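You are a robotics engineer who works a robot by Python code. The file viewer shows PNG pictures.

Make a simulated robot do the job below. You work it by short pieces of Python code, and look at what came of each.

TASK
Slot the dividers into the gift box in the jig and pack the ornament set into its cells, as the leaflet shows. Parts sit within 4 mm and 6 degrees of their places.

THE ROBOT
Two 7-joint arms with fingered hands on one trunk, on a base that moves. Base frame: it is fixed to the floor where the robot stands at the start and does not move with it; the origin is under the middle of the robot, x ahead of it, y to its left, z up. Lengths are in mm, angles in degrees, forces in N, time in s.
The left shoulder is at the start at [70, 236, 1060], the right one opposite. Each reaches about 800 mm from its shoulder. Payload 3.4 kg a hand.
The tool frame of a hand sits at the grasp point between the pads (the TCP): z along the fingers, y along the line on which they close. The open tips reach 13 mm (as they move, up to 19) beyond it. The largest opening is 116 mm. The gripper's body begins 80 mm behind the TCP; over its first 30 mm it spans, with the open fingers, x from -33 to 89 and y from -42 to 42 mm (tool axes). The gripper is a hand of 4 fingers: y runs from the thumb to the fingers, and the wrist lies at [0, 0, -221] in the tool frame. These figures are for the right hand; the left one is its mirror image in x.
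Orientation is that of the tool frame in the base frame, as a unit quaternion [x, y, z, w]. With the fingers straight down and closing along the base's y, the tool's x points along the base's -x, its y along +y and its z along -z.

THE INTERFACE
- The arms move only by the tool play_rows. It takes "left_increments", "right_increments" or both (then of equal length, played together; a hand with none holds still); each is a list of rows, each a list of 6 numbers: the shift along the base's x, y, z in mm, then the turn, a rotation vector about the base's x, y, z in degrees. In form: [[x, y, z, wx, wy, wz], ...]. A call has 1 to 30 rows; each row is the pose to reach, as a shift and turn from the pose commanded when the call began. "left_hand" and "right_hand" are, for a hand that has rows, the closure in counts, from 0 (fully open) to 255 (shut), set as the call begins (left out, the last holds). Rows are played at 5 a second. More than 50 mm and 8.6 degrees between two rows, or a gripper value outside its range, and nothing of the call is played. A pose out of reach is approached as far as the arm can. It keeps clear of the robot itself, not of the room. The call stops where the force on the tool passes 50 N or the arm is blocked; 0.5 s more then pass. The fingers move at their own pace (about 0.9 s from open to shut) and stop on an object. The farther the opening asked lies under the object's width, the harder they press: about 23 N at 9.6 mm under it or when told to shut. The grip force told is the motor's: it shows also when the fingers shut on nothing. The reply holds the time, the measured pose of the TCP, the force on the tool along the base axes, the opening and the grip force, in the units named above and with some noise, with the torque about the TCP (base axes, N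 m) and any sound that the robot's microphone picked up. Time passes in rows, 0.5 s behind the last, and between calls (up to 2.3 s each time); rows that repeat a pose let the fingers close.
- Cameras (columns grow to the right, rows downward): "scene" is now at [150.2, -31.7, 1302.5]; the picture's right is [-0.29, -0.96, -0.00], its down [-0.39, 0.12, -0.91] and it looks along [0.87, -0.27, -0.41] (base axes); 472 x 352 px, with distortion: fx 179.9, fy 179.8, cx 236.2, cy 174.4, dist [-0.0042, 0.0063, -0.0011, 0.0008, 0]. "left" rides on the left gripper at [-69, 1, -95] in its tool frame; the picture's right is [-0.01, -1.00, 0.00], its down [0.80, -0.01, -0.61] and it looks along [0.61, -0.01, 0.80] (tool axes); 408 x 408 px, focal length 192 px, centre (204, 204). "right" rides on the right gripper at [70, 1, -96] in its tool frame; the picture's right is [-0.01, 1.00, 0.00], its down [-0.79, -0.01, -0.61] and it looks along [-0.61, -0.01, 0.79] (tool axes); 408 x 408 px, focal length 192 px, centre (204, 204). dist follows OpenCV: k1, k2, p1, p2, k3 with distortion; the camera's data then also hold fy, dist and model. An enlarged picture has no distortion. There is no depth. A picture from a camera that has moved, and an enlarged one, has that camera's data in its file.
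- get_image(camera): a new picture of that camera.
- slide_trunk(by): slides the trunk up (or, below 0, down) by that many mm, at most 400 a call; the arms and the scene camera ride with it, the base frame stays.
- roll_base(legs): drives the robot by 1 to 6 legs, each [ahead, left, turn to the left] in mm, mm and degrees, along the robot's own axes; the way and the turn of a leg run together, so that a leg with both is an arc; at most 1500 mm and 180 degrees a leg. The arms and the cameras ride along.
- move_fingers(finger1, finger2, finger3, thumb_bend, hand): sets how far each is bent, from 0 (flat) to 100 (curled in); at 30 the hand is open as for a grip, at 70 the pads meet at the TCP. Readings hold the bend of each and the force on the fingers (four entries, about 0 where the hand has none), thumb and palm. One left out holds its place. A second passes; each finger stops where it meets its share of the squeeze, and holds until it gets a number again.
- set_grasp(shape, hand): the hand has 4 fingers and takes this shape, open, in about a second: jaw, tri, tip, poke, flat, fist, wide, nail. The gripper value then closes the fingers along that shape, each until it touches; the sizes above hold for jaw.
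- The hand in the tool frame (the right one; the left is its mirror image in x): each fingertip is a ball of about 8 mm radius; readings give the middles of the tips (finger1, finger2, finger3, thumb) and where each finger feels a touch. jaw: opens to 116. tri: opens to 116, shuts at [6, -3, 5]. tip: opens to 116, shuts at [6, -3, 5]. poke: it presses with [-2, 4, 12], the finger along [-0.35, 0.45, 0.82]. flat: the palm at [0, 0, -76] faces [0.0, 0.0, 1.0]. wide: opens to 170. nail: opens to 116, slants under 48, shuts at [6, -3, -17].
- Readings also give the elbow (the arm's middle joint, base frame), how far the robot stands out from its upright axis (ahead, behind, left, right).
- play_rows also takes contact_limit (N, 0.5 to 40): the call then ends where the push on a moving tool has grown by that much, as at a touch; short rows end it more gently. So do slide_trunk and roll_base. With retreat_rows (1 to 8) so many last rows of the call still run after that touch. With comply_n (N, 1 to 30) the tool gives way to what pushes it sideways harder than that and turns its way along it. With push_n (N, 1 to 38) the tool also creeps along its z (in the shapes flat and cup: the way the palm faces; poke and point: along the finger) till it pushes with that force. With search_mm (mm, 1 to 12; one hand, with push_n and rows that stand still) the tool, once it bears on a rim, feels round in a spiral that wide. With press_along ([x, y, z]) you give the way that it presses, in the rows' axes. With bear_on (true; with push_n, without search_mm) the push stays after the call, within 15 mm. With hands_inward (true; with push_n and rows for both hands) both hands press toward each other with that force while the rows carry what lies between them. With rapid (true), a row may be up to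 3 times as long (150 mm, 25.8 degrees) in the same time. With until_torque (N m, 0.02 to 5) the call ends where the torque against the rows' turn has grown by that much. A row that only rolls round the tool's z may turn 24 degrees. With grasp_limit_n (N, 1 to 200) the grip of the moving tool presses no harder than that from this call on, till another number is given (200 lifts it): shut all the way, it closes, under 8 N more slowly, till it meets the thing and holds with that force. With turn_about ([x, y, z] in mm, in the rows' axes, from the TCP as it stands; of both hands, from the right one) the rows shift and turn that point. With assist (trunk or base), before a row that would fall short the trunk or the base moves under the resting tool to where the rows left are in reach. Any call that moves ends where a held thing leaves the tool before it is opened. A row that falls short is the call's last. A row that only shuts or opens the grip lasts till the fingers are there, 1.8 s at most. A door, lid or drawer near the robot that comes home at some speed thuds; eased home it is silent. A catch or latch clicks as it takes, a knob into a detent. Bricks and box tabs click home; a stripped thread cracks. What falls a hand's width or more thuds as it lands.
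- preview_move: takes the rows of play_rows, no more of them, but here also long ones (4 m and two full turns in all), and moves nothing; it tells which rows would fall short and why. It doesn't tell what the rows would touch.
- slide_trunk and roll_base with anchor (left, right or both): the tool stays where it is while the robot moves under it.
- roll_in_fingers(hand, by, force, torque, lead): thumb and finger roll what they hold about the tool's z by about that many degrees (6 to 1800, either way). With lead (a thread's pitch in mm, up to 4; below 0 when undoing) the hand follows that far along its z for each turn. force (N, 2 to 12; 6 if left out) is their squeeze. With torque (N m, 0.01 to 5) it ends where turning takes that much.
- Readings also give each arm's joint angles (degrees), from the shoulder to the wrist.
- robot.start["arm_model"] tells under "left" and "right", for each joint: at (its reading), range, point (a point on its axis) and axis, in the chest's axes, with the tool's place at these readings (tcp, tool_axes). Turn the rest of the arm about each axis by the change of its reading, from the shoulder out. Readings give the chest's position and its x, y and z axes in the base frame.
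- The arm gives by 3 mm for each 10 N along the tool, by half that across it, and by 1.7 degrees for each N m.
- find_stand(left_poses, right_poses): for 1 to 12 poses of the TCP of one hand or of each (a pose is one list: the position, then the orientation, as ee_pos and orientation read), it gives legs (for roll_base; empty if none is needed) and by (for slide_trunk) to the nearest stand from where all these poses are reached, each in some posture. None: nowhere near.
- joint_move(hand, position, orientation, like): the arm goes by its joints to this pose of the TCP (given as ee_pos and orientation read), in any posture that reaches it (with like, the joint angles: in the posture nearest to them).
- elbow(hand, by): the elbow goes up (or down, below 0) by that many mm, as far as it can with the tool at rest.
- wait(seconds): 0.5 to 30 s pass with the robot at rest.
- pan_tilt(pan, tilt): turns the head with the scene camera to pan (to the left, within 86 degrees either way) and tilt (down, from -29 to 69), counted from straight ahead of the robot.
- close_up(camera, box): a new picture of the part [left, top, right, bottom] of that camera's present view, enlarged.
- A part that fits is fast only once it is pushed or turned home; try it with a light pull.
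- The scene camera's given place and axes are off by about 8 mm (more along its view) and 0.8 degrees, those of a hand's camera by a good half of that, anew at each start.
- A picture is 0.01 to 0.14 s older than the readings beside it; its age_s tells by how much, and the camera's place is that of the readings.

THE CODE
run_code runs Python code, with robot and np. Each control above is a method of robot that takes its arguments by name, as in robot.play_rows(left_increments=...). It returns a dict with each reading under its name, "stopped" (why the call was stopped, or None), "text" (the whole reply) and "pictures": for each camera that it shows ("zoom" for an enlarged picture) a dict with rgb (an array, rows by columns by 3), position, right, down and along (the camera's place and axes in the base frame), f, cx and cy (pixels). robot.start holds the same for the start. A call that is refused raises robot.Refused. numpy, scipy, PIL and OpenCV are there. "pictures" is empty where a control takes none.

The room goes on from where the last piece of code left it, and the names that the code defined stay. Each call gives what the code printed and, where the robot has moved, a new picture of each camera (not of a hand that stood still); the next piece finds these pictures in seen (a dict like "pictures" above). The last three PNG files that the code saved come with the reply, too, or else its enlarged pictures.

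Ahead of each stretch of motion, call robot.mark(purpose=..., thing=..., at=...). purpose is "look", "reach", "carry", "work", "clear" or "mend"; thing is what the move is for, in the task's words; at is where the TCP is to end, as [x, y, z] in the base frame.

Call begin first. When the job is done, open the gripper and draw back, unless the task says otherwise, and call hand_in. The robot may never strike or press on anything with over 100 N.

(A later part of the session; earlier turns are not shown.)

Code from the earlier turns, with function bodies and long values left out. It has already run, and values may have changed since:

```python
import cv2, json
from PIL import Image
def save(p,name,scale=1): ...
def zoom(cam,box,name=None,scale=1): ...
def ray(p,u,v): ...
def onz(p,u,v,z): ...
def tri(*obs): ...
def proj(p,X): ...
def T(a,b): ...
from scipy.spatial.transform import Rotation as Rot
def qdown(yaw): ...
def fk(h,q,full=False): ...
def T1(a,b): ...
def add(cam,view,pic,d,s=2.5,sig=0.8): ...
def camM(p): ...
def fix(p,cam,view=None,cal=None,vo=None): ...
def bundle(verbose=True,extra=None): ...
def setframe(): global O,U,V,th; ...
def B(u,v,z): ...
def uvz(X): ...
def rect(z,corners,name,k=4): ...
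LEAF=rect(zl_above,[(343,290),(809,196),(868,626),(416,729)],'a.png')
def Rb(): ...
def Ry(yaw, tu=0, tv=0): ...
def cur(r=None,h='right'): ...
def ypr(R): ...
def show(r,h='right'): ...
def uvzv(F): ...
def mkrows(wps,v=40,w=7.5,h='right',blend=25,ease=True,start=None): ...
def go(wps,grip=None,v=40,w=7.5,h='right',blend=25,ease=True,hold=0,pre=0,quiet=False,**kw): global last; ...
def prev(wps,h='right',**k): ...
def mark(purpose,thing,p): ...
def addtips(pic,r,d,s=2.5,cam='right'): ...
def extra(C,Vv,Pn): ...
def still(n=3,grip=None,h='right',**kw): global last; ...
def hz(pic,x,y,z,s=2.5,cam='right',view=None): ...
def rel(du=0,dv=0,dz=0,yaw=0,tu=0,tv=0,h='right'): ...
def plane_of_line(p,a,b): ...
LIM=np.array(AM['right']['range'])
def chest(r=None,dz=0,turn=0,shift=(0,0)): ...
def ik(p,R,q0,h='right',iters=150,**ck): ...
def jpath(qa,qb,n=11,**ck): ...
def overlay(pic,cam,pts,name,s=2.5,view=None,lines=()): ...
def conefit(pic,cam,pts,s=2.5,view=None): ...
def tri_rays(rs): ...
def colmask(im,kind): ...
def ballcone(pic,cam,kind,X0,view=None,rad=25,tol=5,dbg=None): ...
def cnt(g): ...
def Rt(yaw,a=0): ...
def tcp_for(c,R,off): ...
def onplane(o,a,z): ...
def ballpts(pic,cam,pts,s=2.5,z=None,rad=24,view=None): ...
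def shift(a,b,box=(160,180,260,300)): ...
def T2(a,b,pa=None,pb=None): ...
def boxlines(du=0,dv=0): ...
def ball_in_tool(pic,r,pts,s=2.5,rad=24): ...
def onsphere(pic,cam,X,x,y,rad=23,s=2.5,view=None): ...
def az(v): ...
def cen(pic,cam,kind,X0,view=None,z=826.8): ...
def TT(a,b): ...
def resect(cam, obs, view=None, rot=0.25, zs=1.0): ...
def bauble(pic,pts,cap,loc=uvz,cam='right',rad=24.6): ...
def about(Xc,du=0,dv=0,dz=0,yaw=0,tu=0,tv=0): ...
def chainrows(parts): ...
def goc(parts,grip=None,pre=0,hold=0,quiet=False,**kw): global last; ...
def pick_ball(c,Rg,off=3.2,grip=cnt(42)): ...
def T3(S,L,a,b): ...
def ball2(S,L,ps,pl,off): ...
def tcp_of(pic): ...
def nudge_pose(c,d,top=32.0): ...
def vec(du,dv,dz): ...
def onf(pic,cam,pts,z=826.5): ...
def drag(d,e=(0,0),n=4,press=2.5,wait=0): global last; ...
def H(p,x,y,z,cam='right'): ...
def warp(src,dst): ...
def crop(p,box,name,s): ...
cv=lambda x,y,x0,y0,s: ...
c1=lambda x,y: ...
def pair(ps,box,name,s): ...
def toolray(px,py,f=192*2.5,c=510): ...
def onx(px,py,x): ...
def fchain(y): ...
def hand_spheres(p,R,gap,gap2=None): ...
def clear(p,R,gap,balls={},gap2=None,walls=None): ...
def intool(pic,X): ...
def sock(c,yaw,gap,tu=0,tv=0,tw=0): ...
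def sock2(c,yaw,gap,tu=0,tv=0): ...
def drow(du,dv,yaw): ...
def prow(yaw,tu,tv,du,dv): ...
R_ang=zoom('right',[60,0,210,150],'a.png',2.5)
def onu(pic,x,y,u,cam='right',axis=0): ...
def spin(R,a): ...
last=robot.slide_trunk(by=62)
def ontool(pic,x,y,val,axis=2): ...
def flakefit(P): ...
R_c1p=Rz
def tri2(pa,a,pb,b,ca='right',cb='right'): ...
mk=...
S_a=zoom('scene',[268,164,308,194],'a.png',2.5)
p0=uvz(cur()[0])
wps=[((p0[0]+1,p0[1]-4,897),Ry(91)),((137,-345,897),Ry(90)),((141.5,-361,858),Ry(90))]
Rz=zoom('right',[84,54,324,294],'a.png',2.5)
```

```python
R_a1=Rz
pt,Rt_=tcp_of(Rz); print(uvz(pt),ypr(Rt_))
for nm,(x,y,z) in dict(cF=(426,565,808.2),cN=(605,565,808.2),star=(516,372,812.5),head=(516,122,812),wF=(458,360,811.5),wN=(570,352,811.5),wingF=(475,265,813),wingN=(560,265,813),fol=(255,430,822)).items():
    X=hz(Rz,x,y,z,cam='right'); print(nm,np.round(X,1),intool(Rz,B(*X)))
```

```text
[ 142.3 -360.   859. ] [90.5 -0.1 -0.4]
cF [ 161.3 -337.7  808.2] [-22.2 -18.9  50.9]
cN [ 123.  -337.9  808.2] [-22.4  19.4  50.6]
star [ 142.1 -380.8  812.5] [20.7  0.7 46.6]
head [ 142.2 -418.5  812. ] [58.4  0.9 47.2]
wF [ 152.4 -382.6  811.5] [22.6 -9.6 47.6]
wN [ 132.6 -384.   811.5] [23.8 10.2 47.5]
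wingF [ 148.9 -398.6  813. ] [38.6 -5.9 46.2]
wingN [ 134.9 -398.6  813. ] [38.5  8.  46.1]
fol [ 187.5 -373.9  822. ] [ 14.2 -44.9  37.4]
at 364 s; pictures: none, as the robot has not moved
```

```python
p0=uvz(cur()[0]); z_=p0[2]+(816.6-858.2)
go([((p0[0]-0.2,p0[1]+1.3,845),Ry(90)),((p0[0]-0.2,p0[1]+1.3,z_+3),Ry(90))],v=9,blend=4,contact_limit=1.5)
go([rel(dz=-4.5)],v=1,ease=False,contact_limit=1.2)
Rz=zoom('right',[84,54,324,294],'a.png',2.5)
```

```text
t 365.7 uvz [ 140.  -359.5  819.8] yaw,tu,tv [89.8 -0.   0.3] F [0.  0.3 1. ] M [-10.  -2. -10.] gap 42.8 grip 0.1 stop: None
   tips [[19.2, 29.4, 5.7], [-19.6, 29.6, 5.6], [-19.1, -28.9, 5.3], [18.2, -29.0, 4.4]] ff [0.1, 0.0, 0.0, 0.1, 0.1, 0.0] q [61.0, 79.0, -103.0, 53.0, -67.0, 55.0, -8.0] elb [-109.6 -292.  1210.4]
    ["right joints allow a turn about the tool's z of: [180.0, -160.0]"]
t 367.0 uvz [ 139.7 -359.5  818.3] yaw,tu,tv [90.  -0.   0.2] F [-0.3  1.1  1. ] M [  1. -61.  40.] gap 42.9 grip 0.1 stop: stopped in row 4 (right hand): the force on the tool changed by as much as was asked; the commanded pose now lies on the row's line, as far along as the tool got
   tips [[19.2, 29.4, 5.7], [-18.4, 29.7, 4.9], [-18.3, -29.7, 5.3], [18.2, -29.0, 4.4]] ff [0.0, 0.1, 1.0, 0.0, 0.0, 0.0] q [61.0, 79.0, -103.0, 53.0, -66.0, 54.0, -9.0] elb [-107.8 -292.2 1210.4]
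    ["right joints allow a turn about the tool's z of: [180.0, -160.0]", "stopped in row 4 (right hand): the force on the tool changed by as much as was asked; the commanded pose now lies on the row's line, as far along as the tool got", 'right_touch: [-, -, [-18.1, -31.2, 14.4], -]']
at 367 s; pictures: scene, right, a.png
```

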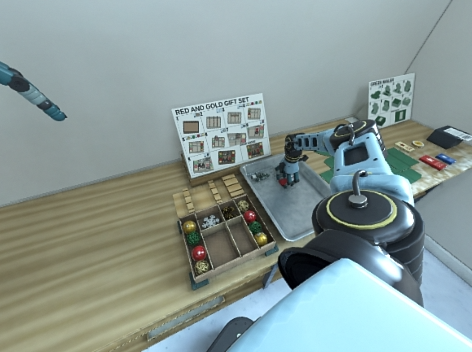

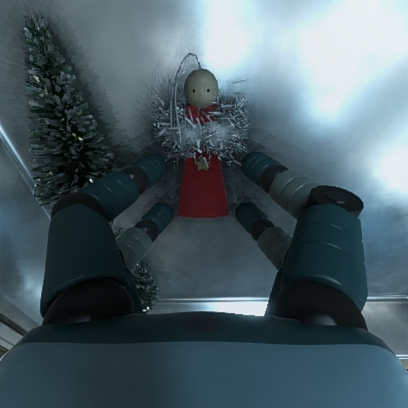

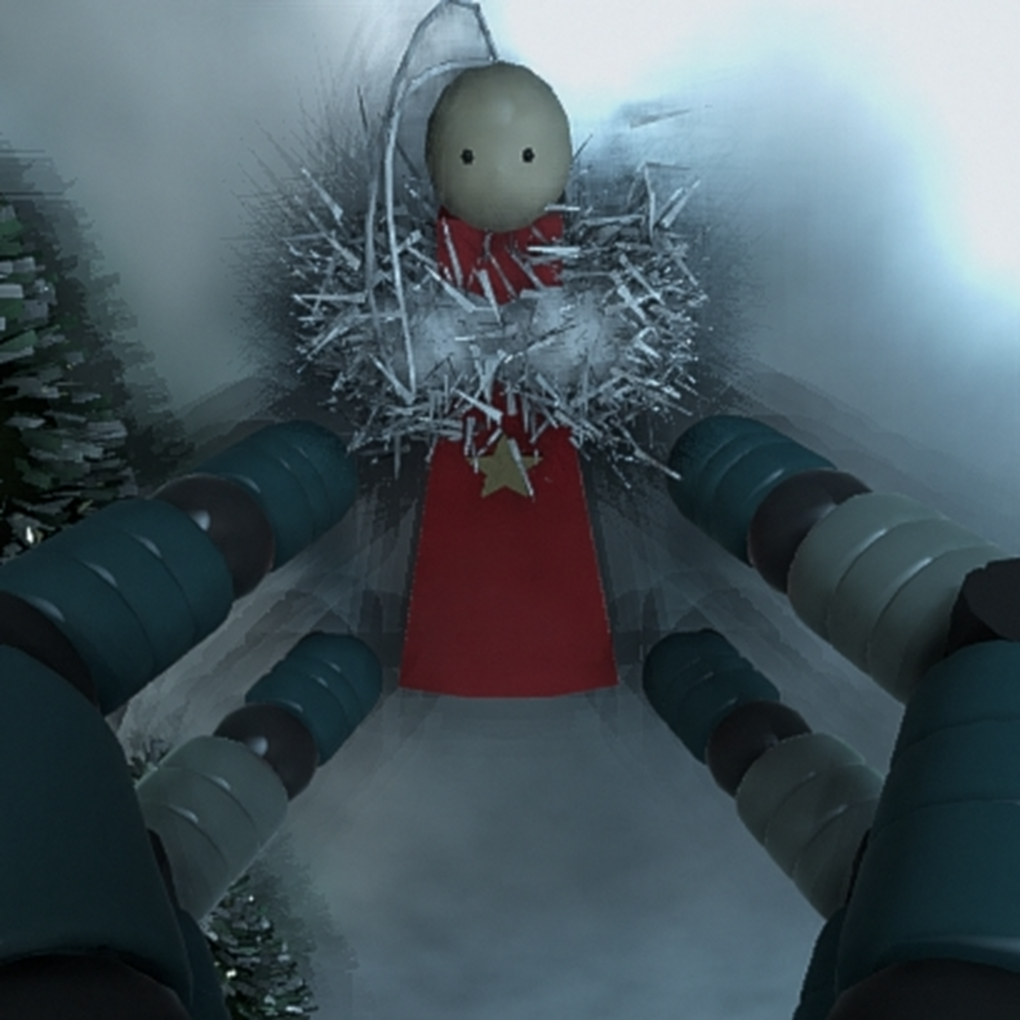

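```python
R_a2=Rz
pt,Rt_=tcp_of(Rz); print(uvz(pt),ypr(Rt_))
for nm,(a,b) in dict(cF=((426,565),(399,685)),cN=((605,565),(617,684)),star=((516,372),(506,468)),eyeF=((493,125),(467,157)),eyeN=((536,125),(528,155))).items():
    X,e=tri2(R_a1,a,R_a2,b); print(nm,np.round(X,1),e,intool(Rz,B(*X)))
for z in (806,808.2,810): print(z,H(Rz,399,685,z),H(Rz,617,684,z),intool(Rz,B(*H(Rz,399,685,z))))
print(ontool(Rz,506,468,5),ontool(Rz,506,468,8))
z=zoom('right',[164,174,244,254],'a.png',2.5)
Sz=zoom('scene',[268,164,308,194],'b.png',2.5)
```

```text
[ 140.7 -358.   818.8] [90.   0.1  0.2]
cF [ 160.3 -340.5  812.8] [0.4, 0.4] [-17.4 -19.6   6. ]
cN [ 123.9 -342.3  815.3] [0.0, 0.0] [-15.6  16.8   3.7]
star [ 141.7 -384.5  823.2] [0.3, 0.3] [26.5 -1.  -4.4]
eyeF [ 144.4 -420.4  841.2] [0.5, 0.5] [ 62.4  -3.6 -22.5]
eyeN [ 139.6 -422.   856.3] [0.3, 0.3] [ 64.    1.2 -37.6]
806 [ 161.2 -334.6  806. ] [ 122.5 -334.4  806. ] [-23.3 -20.5  12.8]
808.2 [ 160.8 -336.5  808.2] [ 122.8 -336.2  808.2] [-21.4 -20.1  10.6]
810 [ 160.4 -338.   810. ] [ 123.1 -337.8  810. ] [-20.  -19.7   8.8]
(array([22. , -0.8,  5. ]), array([ 141.5, -380. ,  813.8])) (array([20.6, -0.8,  8. ]), array([ 141.5, -378.5,  810.8]))
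at 367 s; pictures: a.png, b.png
```

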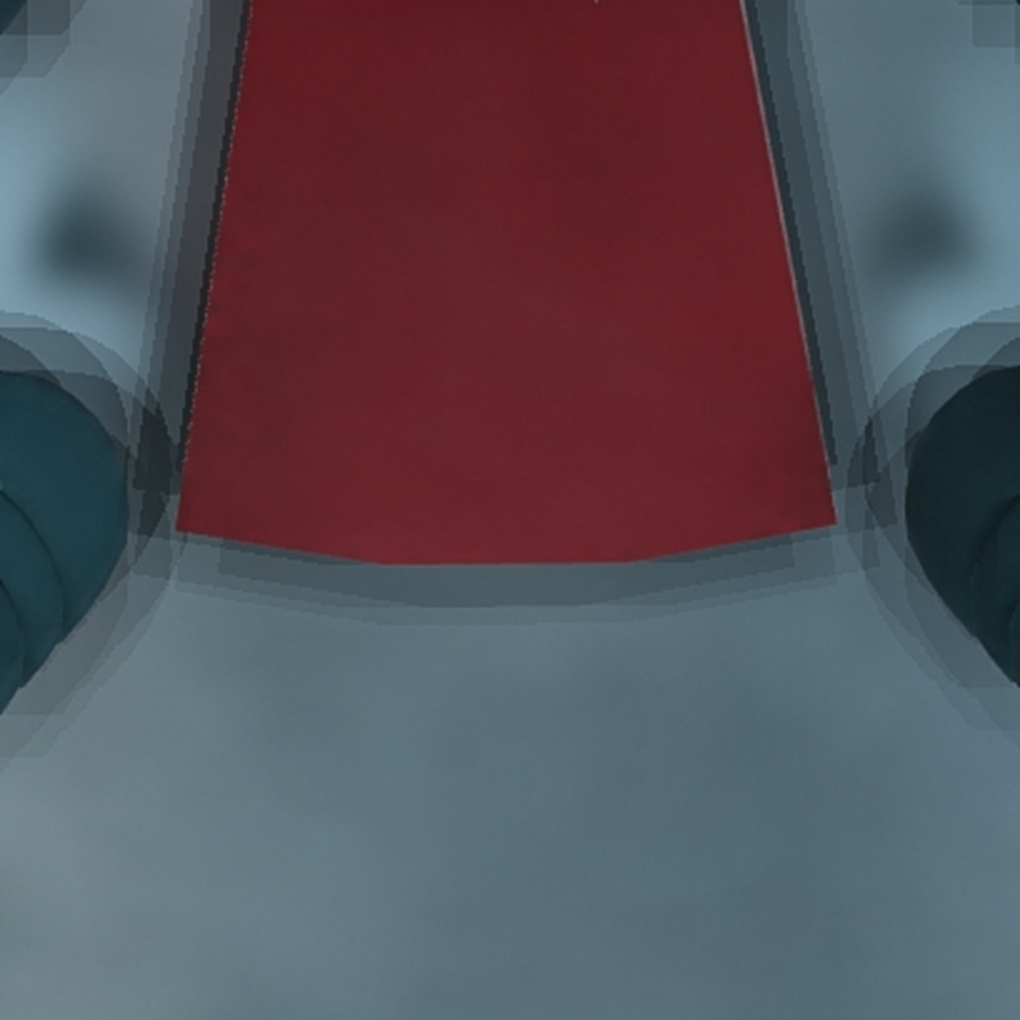

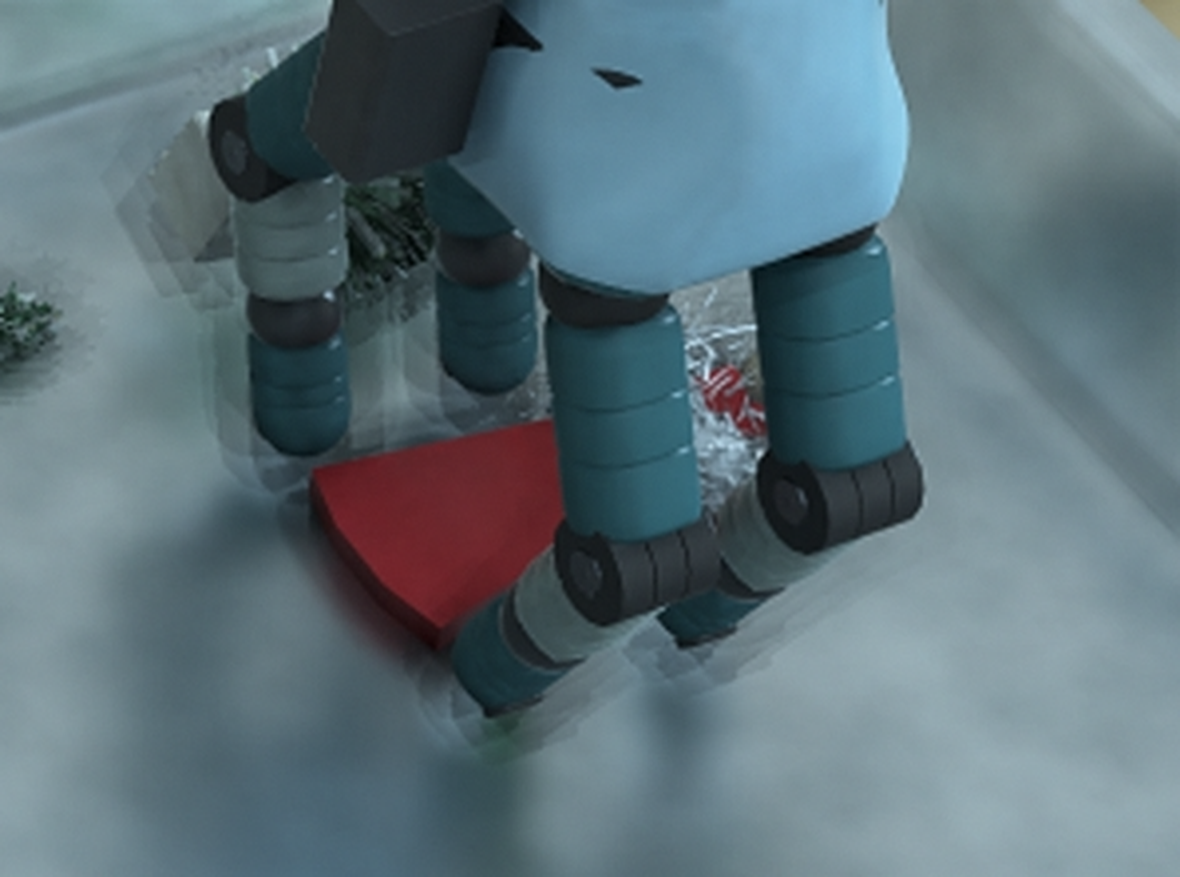

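```python
still(6,grip=255,grasp_limit_n=2)
Rz=zoom('right',[84,54,324,294],'a.png',2.5)
Sz=zoom('scene',[268,164,308,194],'b.png',2.5)
```

```text
t 369.1 uvz [ 139.5 -359.5  818.4] yaw,tu,tv [90.  -0.   0.3] F [-1.5 -0.4  1. ] M [ 45. -22.   0.] gap 24.0 grip 2.0 stop: None
   tips [[19.0, 16.2, 3.9], [-19.0, 23.8, 4.0], [-19.2, -25.3, 4.9], [18.7, -16.8, 3.8]] ff [1.8, 1.9, 1.5, 0.1, 1.9, 0.0] q [61.0, 79.0, -103.0, 53.0, -66.0, 54.0, -9.0] elb [-107.8 -292.2 1210.4]
    ["right joints allow a turn about the tool's z of: [180.0, -160.0]", 'right_mean force: [-0.28, -0.01, 1.39]', 'right_touch: [[17.0, 11.8, 3.8], [-19.1, 17.8, 7.6], [-20.1, -18.4, 6.7], [16.8, -9.6, 4.4]]']
at 369 s; pictures: scene, right, a.png, b.png
```

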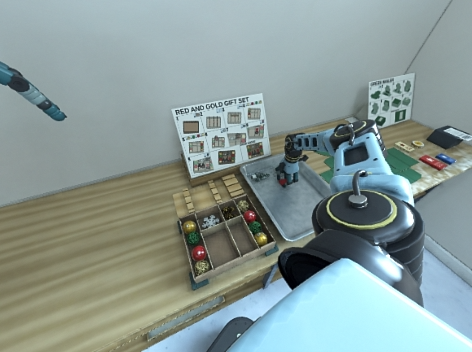

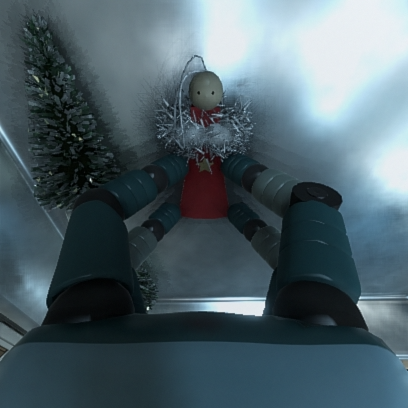

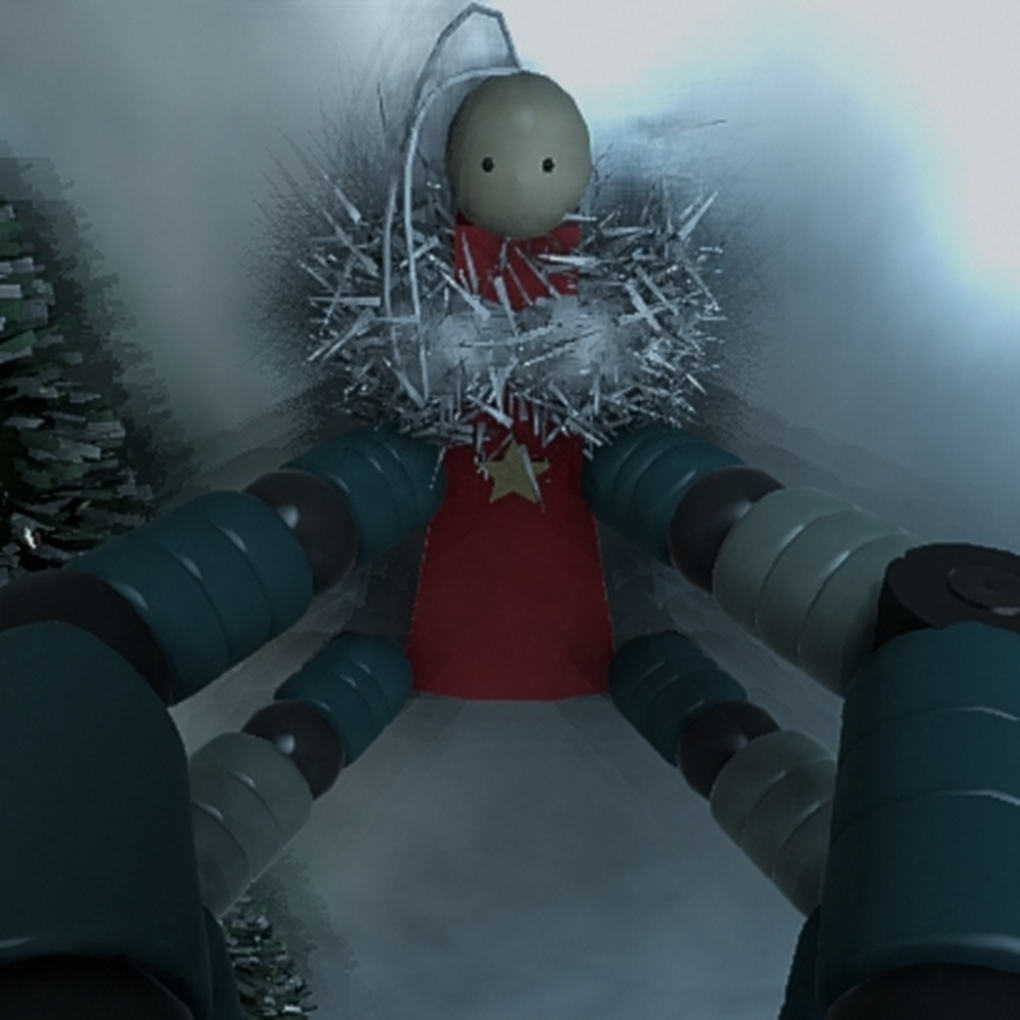

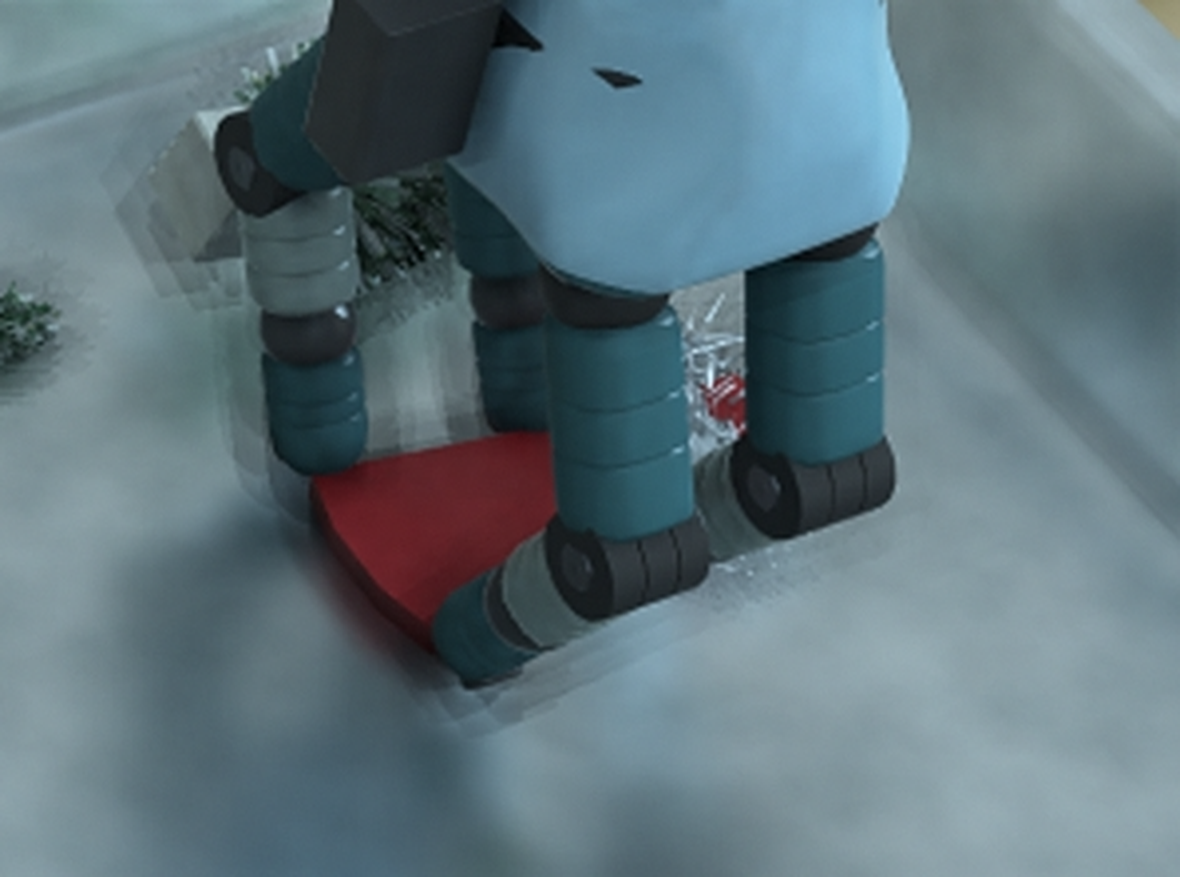

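```python
R_a3=Rz
p0=uvz(cur()[0])
mark('carry','angel',(-20,-46.9,870))
go([((p0[0]-1,p0[1],p0[2]+14),Ry(90))],v=7,hold=1)
Rz=zoom('right',[84,54,324,294],'a.png',2.5)
Sz=zoom('scene',[268,164,308,194],'b.png',2.5)
```

```text
t 370.3 uvz [ 141.8 -360.   830.9] yaw,tu,tv [90.  -0.1 -0.2] F [0.5 0.2 1. ] M [  2. -10.  20.] gap 23.2 grip 2.2 stop: None
   tips [[19.0, 16.2, 3.9], [-19.2, 22.0, 3.9], [-18.4, -22.8, 3.4], [18.7, -16.8, 3.8]] ff [2.0, 0.2, 0.1, 0.0, 1.8, 0.1] q [63.0, 82.0, -102.0, 56.0, -69.0, 56.0, -7.0] elb [-113.7 -302.7 1215.9]
    ["right joints allow a turn about the tool's z of: [180.0, -160.0]", 'right_touch: [[16.3, 11.2, 4.7], -, -, [17.4, -10.6, 4.6]]']
at 370 s; pictures: scene, right, a.png, b.png
```

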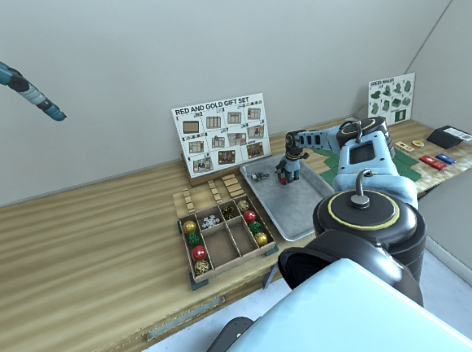

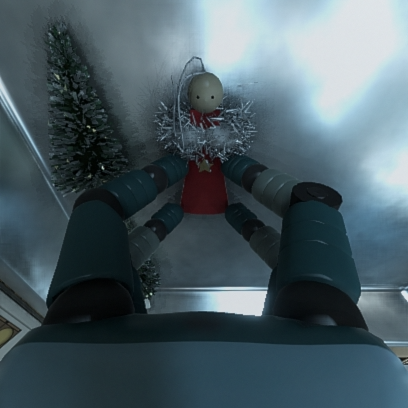

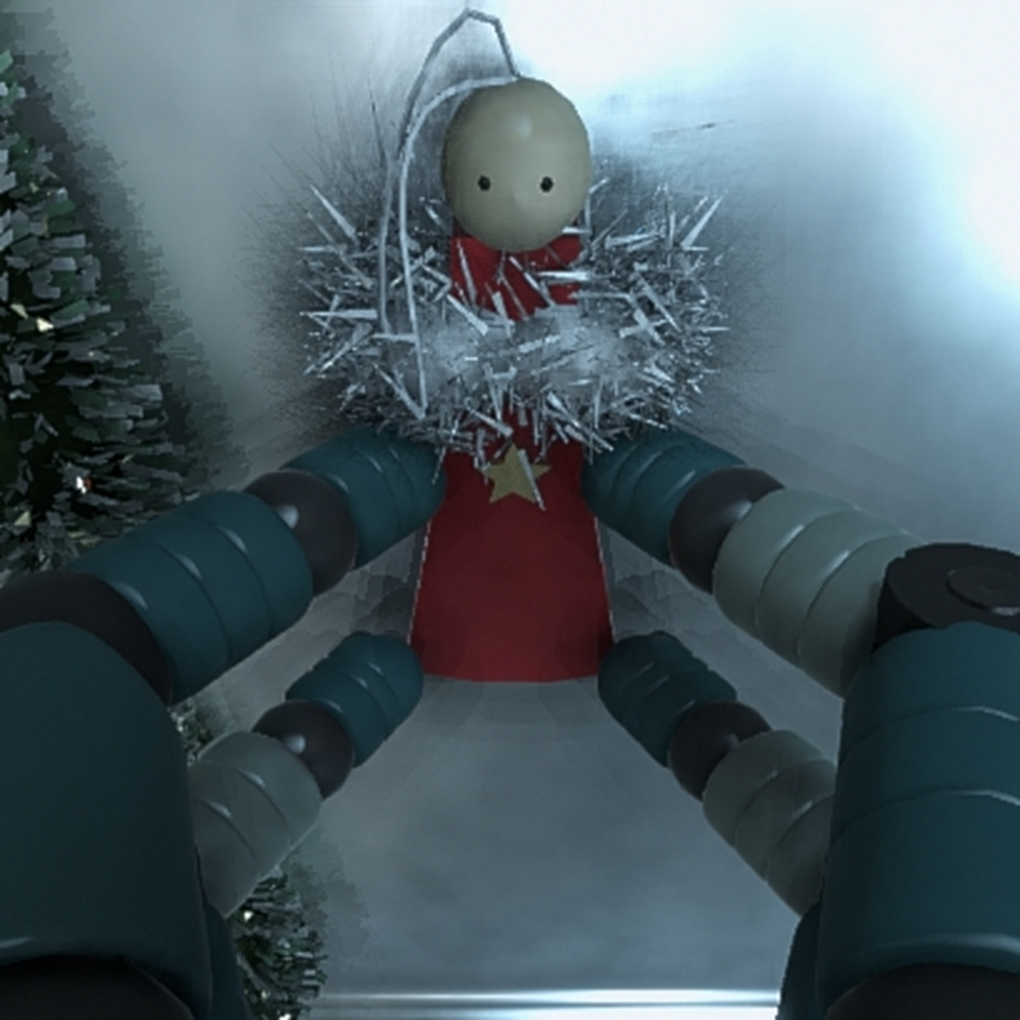

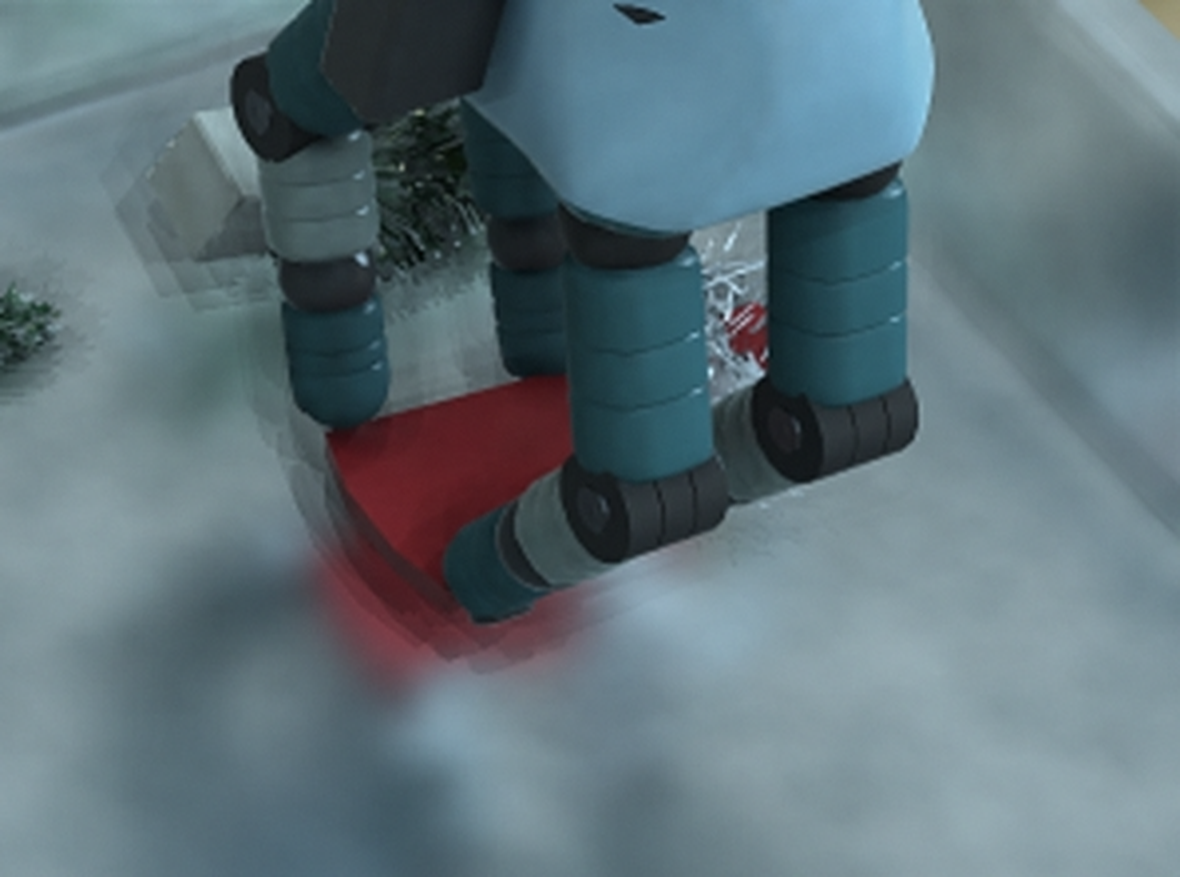

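```python
R_a4=Rz
Rz=zoom('right',[84,54,324,294],'a.png',2.5)
a=np.asarray(R_a4['rgb']).astype(float); b=np.asarray(Rz['rgb']).astype(float)
def eyes(pic):
    g=np.asarray(pic['rgb']).astype(float).mean(2); out=[]
    sub=cv2.GaussianBlur(g,(0,0),1.2)
    for x0,x1 in ((186,200),(212,226)):
        w=sub[55:90,x0:x1]; i=np.unravel_index(w.argmin(),w.shape); out.append((x0+i[1],55+i[0]))
    return out
print(eyes(R_a3),eyes(R_a4),eyes(Rz),Rz.get('age_s'))
```

```text
[(np.int64(186), np.int64(88)), (np.int64(219), np.int64(66))] [(np.int64(193), np.int64(73)), (np.int64(218), np.int64(74))] [(np.int64(193), np.int64(73)), (np.int64(218), np.int64(74))] 0.1
at 370 s; pictures: a.png
```

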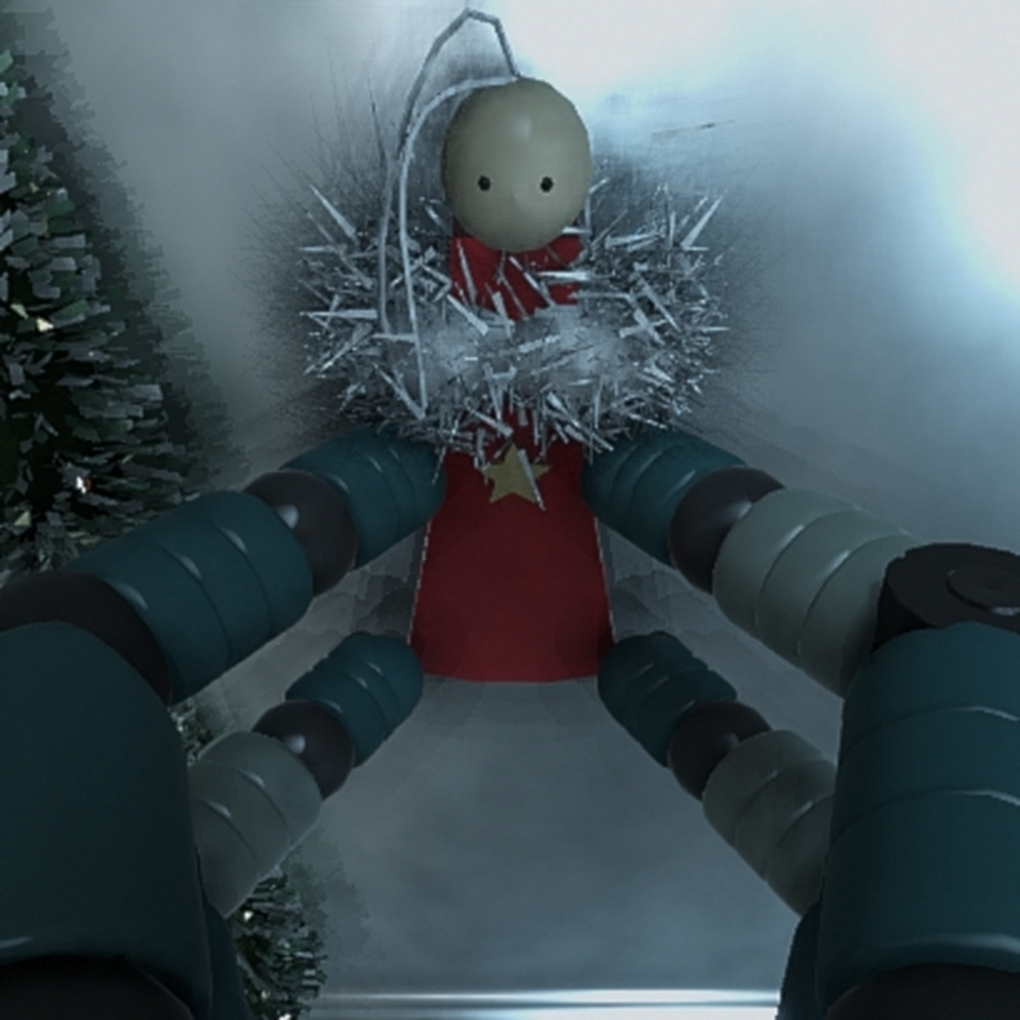

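```python
def tproj(pic,Xt):
    pt,Rt_=tcp_of(pic); return proj(fix(pic,'right'),pt+Rt_.apply(Xt))*2.5
piv=np.array([19.5,0,4.2])
for nm,xy,z,xy2 in (('hem',(510,699),10.3,(510,680)),('eye',(518,164),-1.5,(515,184)),('neck',(456,224),3,(451,237))):
    X=ontool(R_a3,*xy,z)[0]; print(nm,X,xy2,[(d,np.round(tproj(R_a4,piv+Rot.from_euler('y',d,degrees=True).apply(X-piv))).tolist()) for d in (4,5,6,7)])
for tv in (-5,):
    for z in (862,859,857,855):
        p=(-20,-47.2,z); print(tv,z,clear(p,Ry(0,0,tv),28.5))
print(ik((-20,-47.2,858),Ry(0,0,-5),last['right_joint angles']))
```

```text
hem [-24.6  -0.8  10.3] (510, 680) [(4, [510.0, 685.0]), (5, [510.0, 682.0]), (6, [510.0, 678.0]), (7, [510.0, 675.0])]
eye [59.   1.  -1.5] (515, 184) [(4, [518.0, 173.0]), (5, [518.0, 176.0]), (6, [518.0, 179.0]), (7, [518.0, 182.0])]
neck [52.6 -5.9  3. ] (451, 237) [(4, [455.0, 230.0]), (5, [455.0, 232.0]), (6, [455.0, 234.0]), (7, [454.0, 236.0])]
-5 862 {'d3': 1.4, 'd2': 1.4}
-5 859 {'d2': -0.4, 'd3': -0.4}
-5 857 {'d2': -1.4, 'd3': -1.4}
-5 855 {'d3': -2.6, 'd2': -2.6}
(array([  42. ,   83.4,  -79.1,  130.4, -125.1,   65.4,  169.5]), np.float64(3.052802030582221e-13), np.float64(2.507784369271434), array([-123.6, -307.5, 1213. ]))
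at 370 s; pictures: none, as the robot has not moved
```

```python
p0=uvz(cur()[0]); print(LIM.tolist())
Rn=Ry(0,0,-5.5)
wps=[((p0[0]-2,p0[1],870),Ry(90)),((p0[0]-12,p0[1]+20,903),Ry(84)),((20,-110,903),Ry(15,0,-4)),((-18,-50,897),Rn),((-20,-47,877),Rn)]
rows=mkrows(wps,v=26,blend=16); print(len(rows))
prev(wps+[((-20,-47,860),Rn)],v=26,blend=16)
q=last['right_joint angles']
for p,R in wps+[((-20,-47,860),Rn)]:
    q,e,m,el=ik(p,R,q); print(np.round(q),round(e,2),round(m,1),el)
```

```text
[[-66.0, 170.0], [-23.0, 147.0], [-147.0, 147.0], [2.0, 144.0], [-164.0, 164.0], [-115.0, 115.0], [-172.0, 172.0]]
18
every row is in reach
right fingertips at the last pose, as now bent (base frame): [[862.0, -246.0, 856.0], [900.0, -248.0, 859.0], [892.0, -292.0, 859.0], [857.0, -279.0, 856.0]]
[ 62.  87. -94.  62. -75.  61.  -4.] 0.0 53.2 [-127.1 -312.3 1230.7]
[ 61.  93. -88.  73. -80.  65.   9.] 0.0 49.8 [-148.7 -325.8 1247.6]
[  57.   96.  -85.  127. -109.   64.  136.] 0.0 16.9 [-159.2 -331.  1255.3]
[  49.   88.  -80.  135. -120.   69.  168.] 0.0 4.0 [-132.9 -316.1 1232.9]
[  33.   85.  -67.  133. -123.   68.  169.] 0.0 3.1 [-129.7 -312.4 1218.5]
[   7.   81.  -43.  131. -127.   69.  167.] 0.0 5.1 [-137.8 -312.5 1194.9]
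at 370 s; pictures: scene
```

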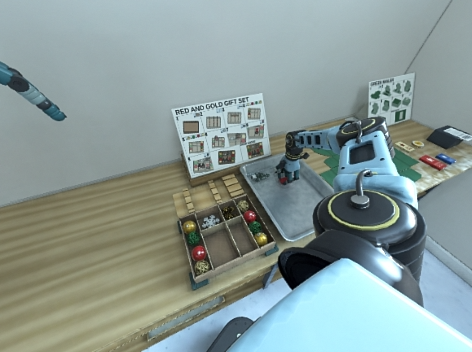

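```python
go(wps,v=26,blend=16,hold=1)
Rz=zoom('right',[84,54,324,294],'a.png',2.5)
Rh=robot.get_image(camera='right')['pictures']['right']; save(Rh,'b.png',2.5)
Sz=zoom('scene',[215,205,275,250],'c.png',2.5)
pt,Rt_=tcp_of(Rz); print(uvz(pt),ypr(Rt_))
```

```text
t 374.4 uvz [-21.6 -46.3 877.9] yaw,tu,tv [ 0.2  0.1 -5.5] F [ 0.2  0.4 -0.1] M [-43.  12.   0.] gap 22.3 grip 2.0 stop: None
   tips [[18.5, 17.0, 4.1], [-19.0, 21.0, 4.4], [-18.9, -22.0, 3.5], [18.7, -16.8, 3.8]] ff [1.6, 0.1, 0.0, 0.0, 1.5, 0.1] q [61.0, 86.0, -95.0, 134.0, -123.0, 67.0, 170.0] elb [-128.5 -311.3 1230.6]
    ["right joints allow a turn about the tool's z of: [0.0, -340.0]", 'right_touch: [[17.3, 10.2, 5.7], -, -, [17.4, -10.3, 4.6]]']
[-22.1 -45.1 879.8] [ 0.3 -0.1 -5.6]
at 374 s; pictures: scene, right, a.png, b.png, c.png
```

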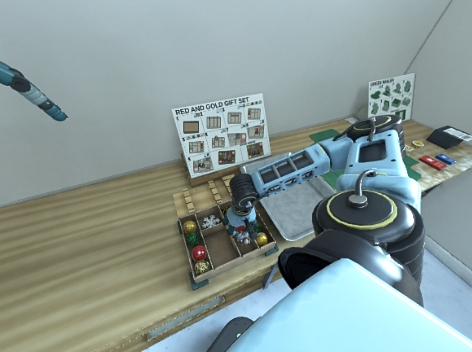

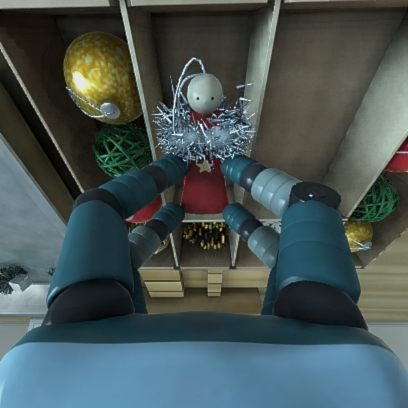

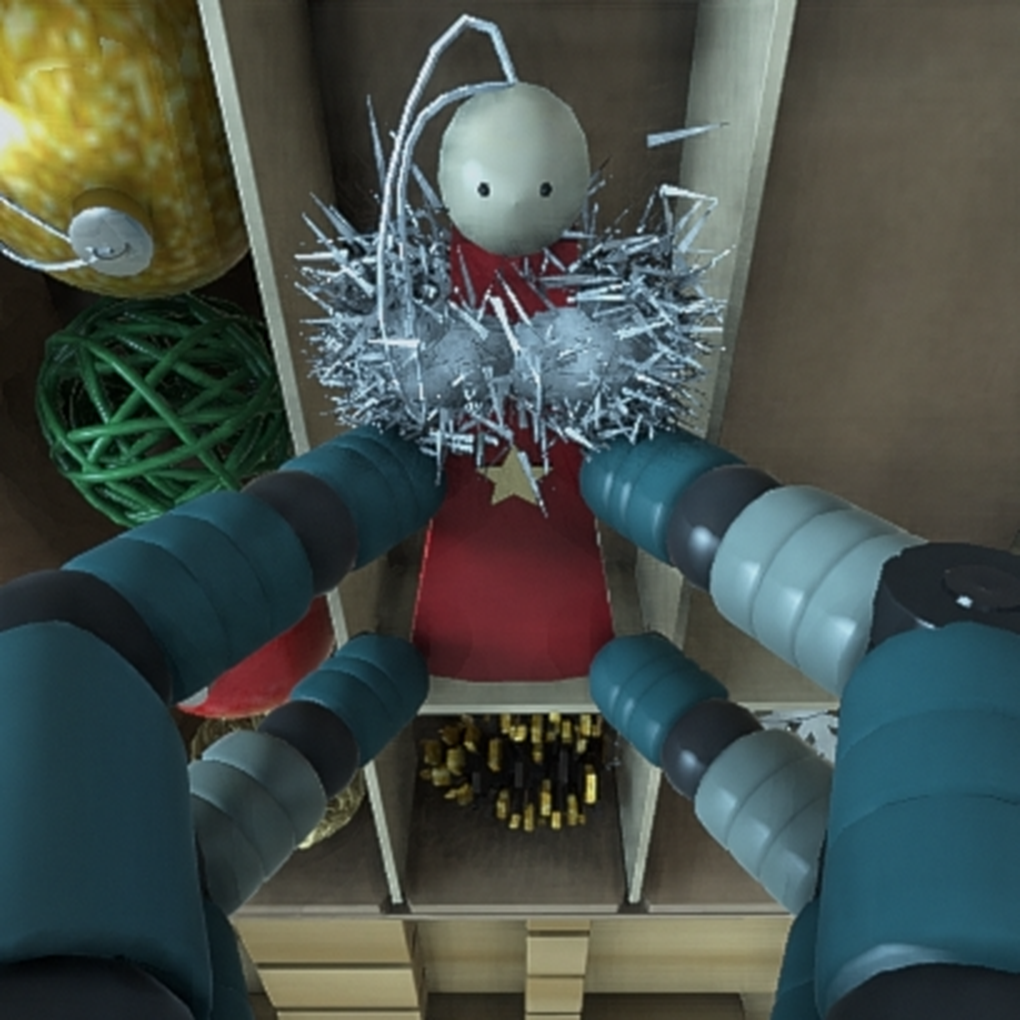

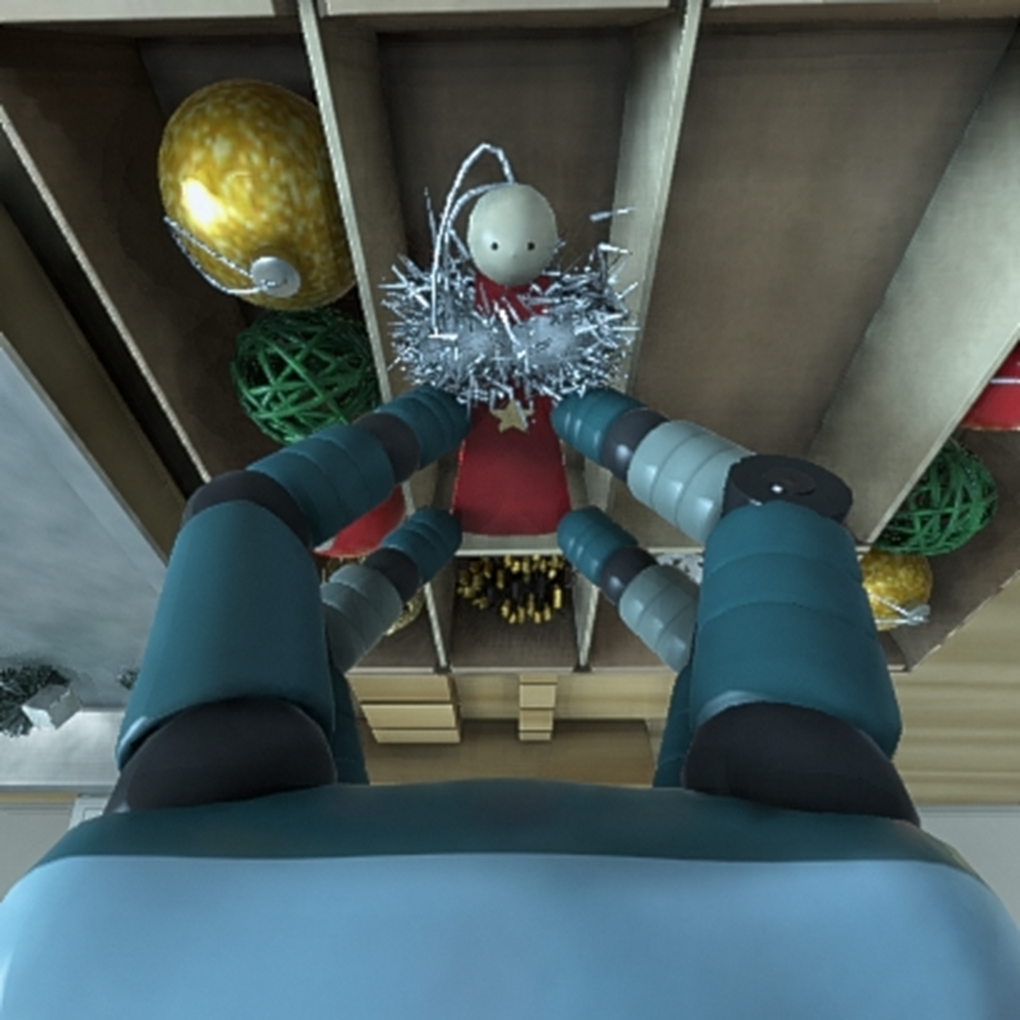

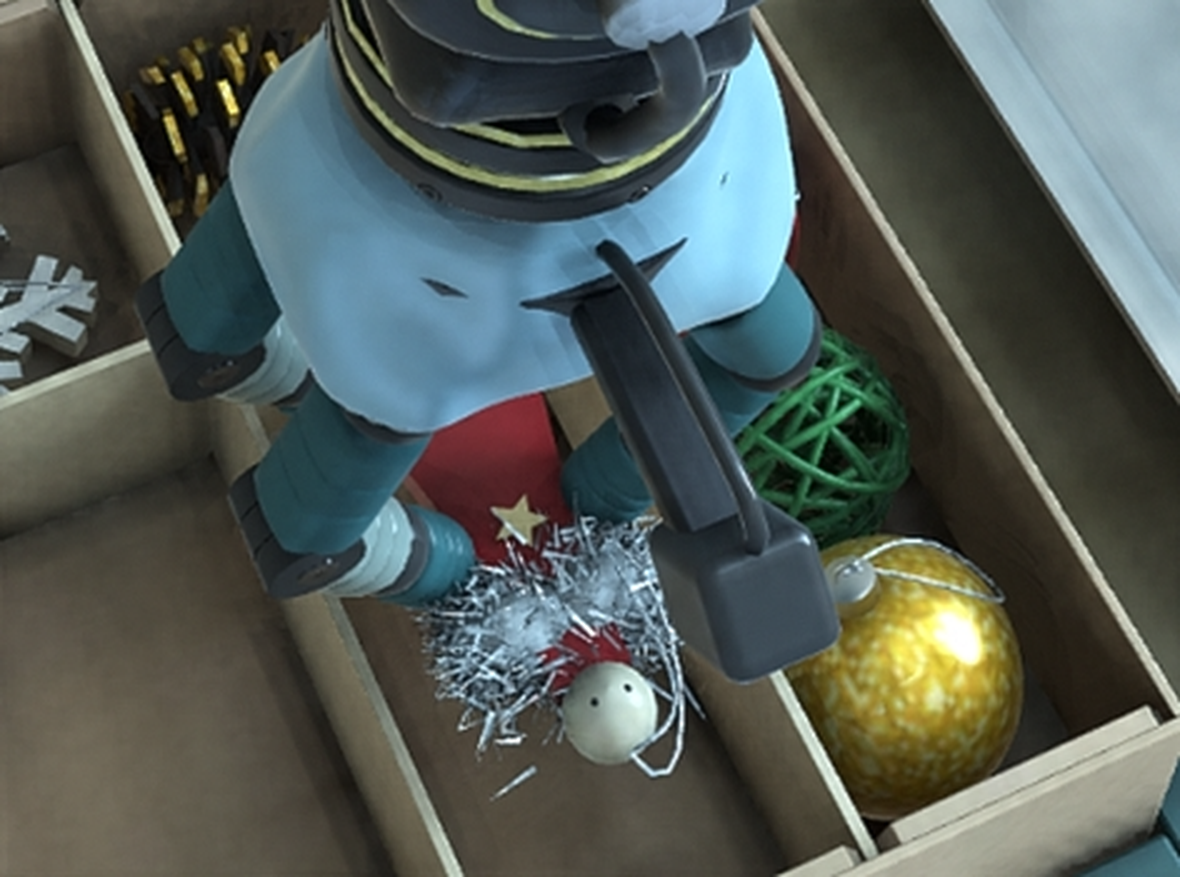

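```python
R_a5,Rh_a5,S_a5=Rz,Rh,Sz
print('star',ontool(Rz,512,480,4.5),'head',ontool(Rz,514,168,-0.3),'hem',ontool(Rz,510,682,13.5),'L',ontool(Rz,414,640,12),'R',ontool(Rz,611,635,12))
for nm,(x,y,z) in dict(d3a=(217,0,853.8),d3b=(307,445,853.8),d3c=(402,900,853.8),d2a=(778,0,853.8),d2b=(714,400,853.8),d2c=(629,900,853.8),cross=(510,705,853.8)).items(): print(nm,H(Rz,x,y,z))
for nm,(x,y,z) in dict(front=(510,11,854.2),frontbase=(510,31,803.3),back=(515,666,854.2),d3base=(378,33,803.3),d2base=(632,28,803.3)).items(): print(nm,H(Rh,x,y,z))
print(tri2(Rz,(512,480),Sz,(518,520),'right','scene'),tri2(Rz,(514,168),Sz,(610,713),'right','scene'))
```

```text
star (array([20.5,  0. ,  4.5]), array([-42.1, -45.2, 873.4])) head (array([58.5,  0.6, -0.3]), array([-80.3, -44.8, 874.5])) hem (array([-23.4,  -0.8,  13.5]), array([  2.5, -45.8, 868.7])) L (array([-12.7, -16.9,  12. ]), array([ -8.2, -62. , 869.2])) R (array([-11.9,  16.3,  12. ]), array([ -9.2, -28.8, 869. ]))
d3a [-92.7 -78.4 853.8]
d3b [-36.5 -78.  853.8]
d3c [104.  -76.4 853.8]
d2a [-92.3 -15.1 853.8]
d2b [-43.9 -14.4 853.8]
d2c [103.9 -13.8 853.8]
cross [ 24.7 -46.  853.8]
front [-109.   -45.2  854.2]
frontbase [-108.5  -45.4  803.3]
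back [104.7 -44.2 854.2]
d3base [-108.4  -78.   803.3]
d2base [-108.8  -15.5  803.3]
(array([-41.5, -45.6, 873.5]), [0.7, 0.7]) (array([-81.3, -44.7, 879.6]), [0.2, 0.2])
at 374 s; pictures: none, as the robot has not moved
```

```python
go([rel(du=0.9,dv=-1.0,dz=-8,yaw=1.1),rel(du=0.9,dv=-1.0,dz=-17.5,yaw=1.1)],v=5,blend=3,hold=1,contact_limit=1.5)
Rz=zoom('right',[84,54,324,294],'a.png',2.5)
Rh=robot.get_image(camera='right')['pictures']['right']; save(Rh,'b.png',2.5)
pt,Rt_=tcp_of(Rz); print(uvz(pt),ypr(Rt_))
```

```text
t 376.0 uvz [-21.1 -48.7 861.6] yaw,tu,tv [ 1.1  0.1 -5.3] F [-0.1 -0.8 -0.4] M [ -8. -12.   0.] gap 22.3 grip 2.2 stop: None
   tips [[18.5, 17.0, 4.1], [-19.0, 21.0, 4.4], [-18.9, -22.0, 3.5], [18.7, -16.8, 3.8]] ff [1.7, 0.0, 0.0, 0.1, 1.5, 0.0] q [59.0, 84.0, -96.0, 132.0, -125.0, 64.0, 170.0] elb [-122.3 -306.7 1224.4]
    ["right joints allow a turn about the tool's z of: [0.0, -340.0]", 'right_touch: [[17.2, 10.9, 3.9], -, -, [17.4, -9.8, 5.4]]']
[-20.5 -46.9 861.3] [ 1.2  0.1 -5.3]
at 376 s; pictures: scene, right, a.png, b.png
```

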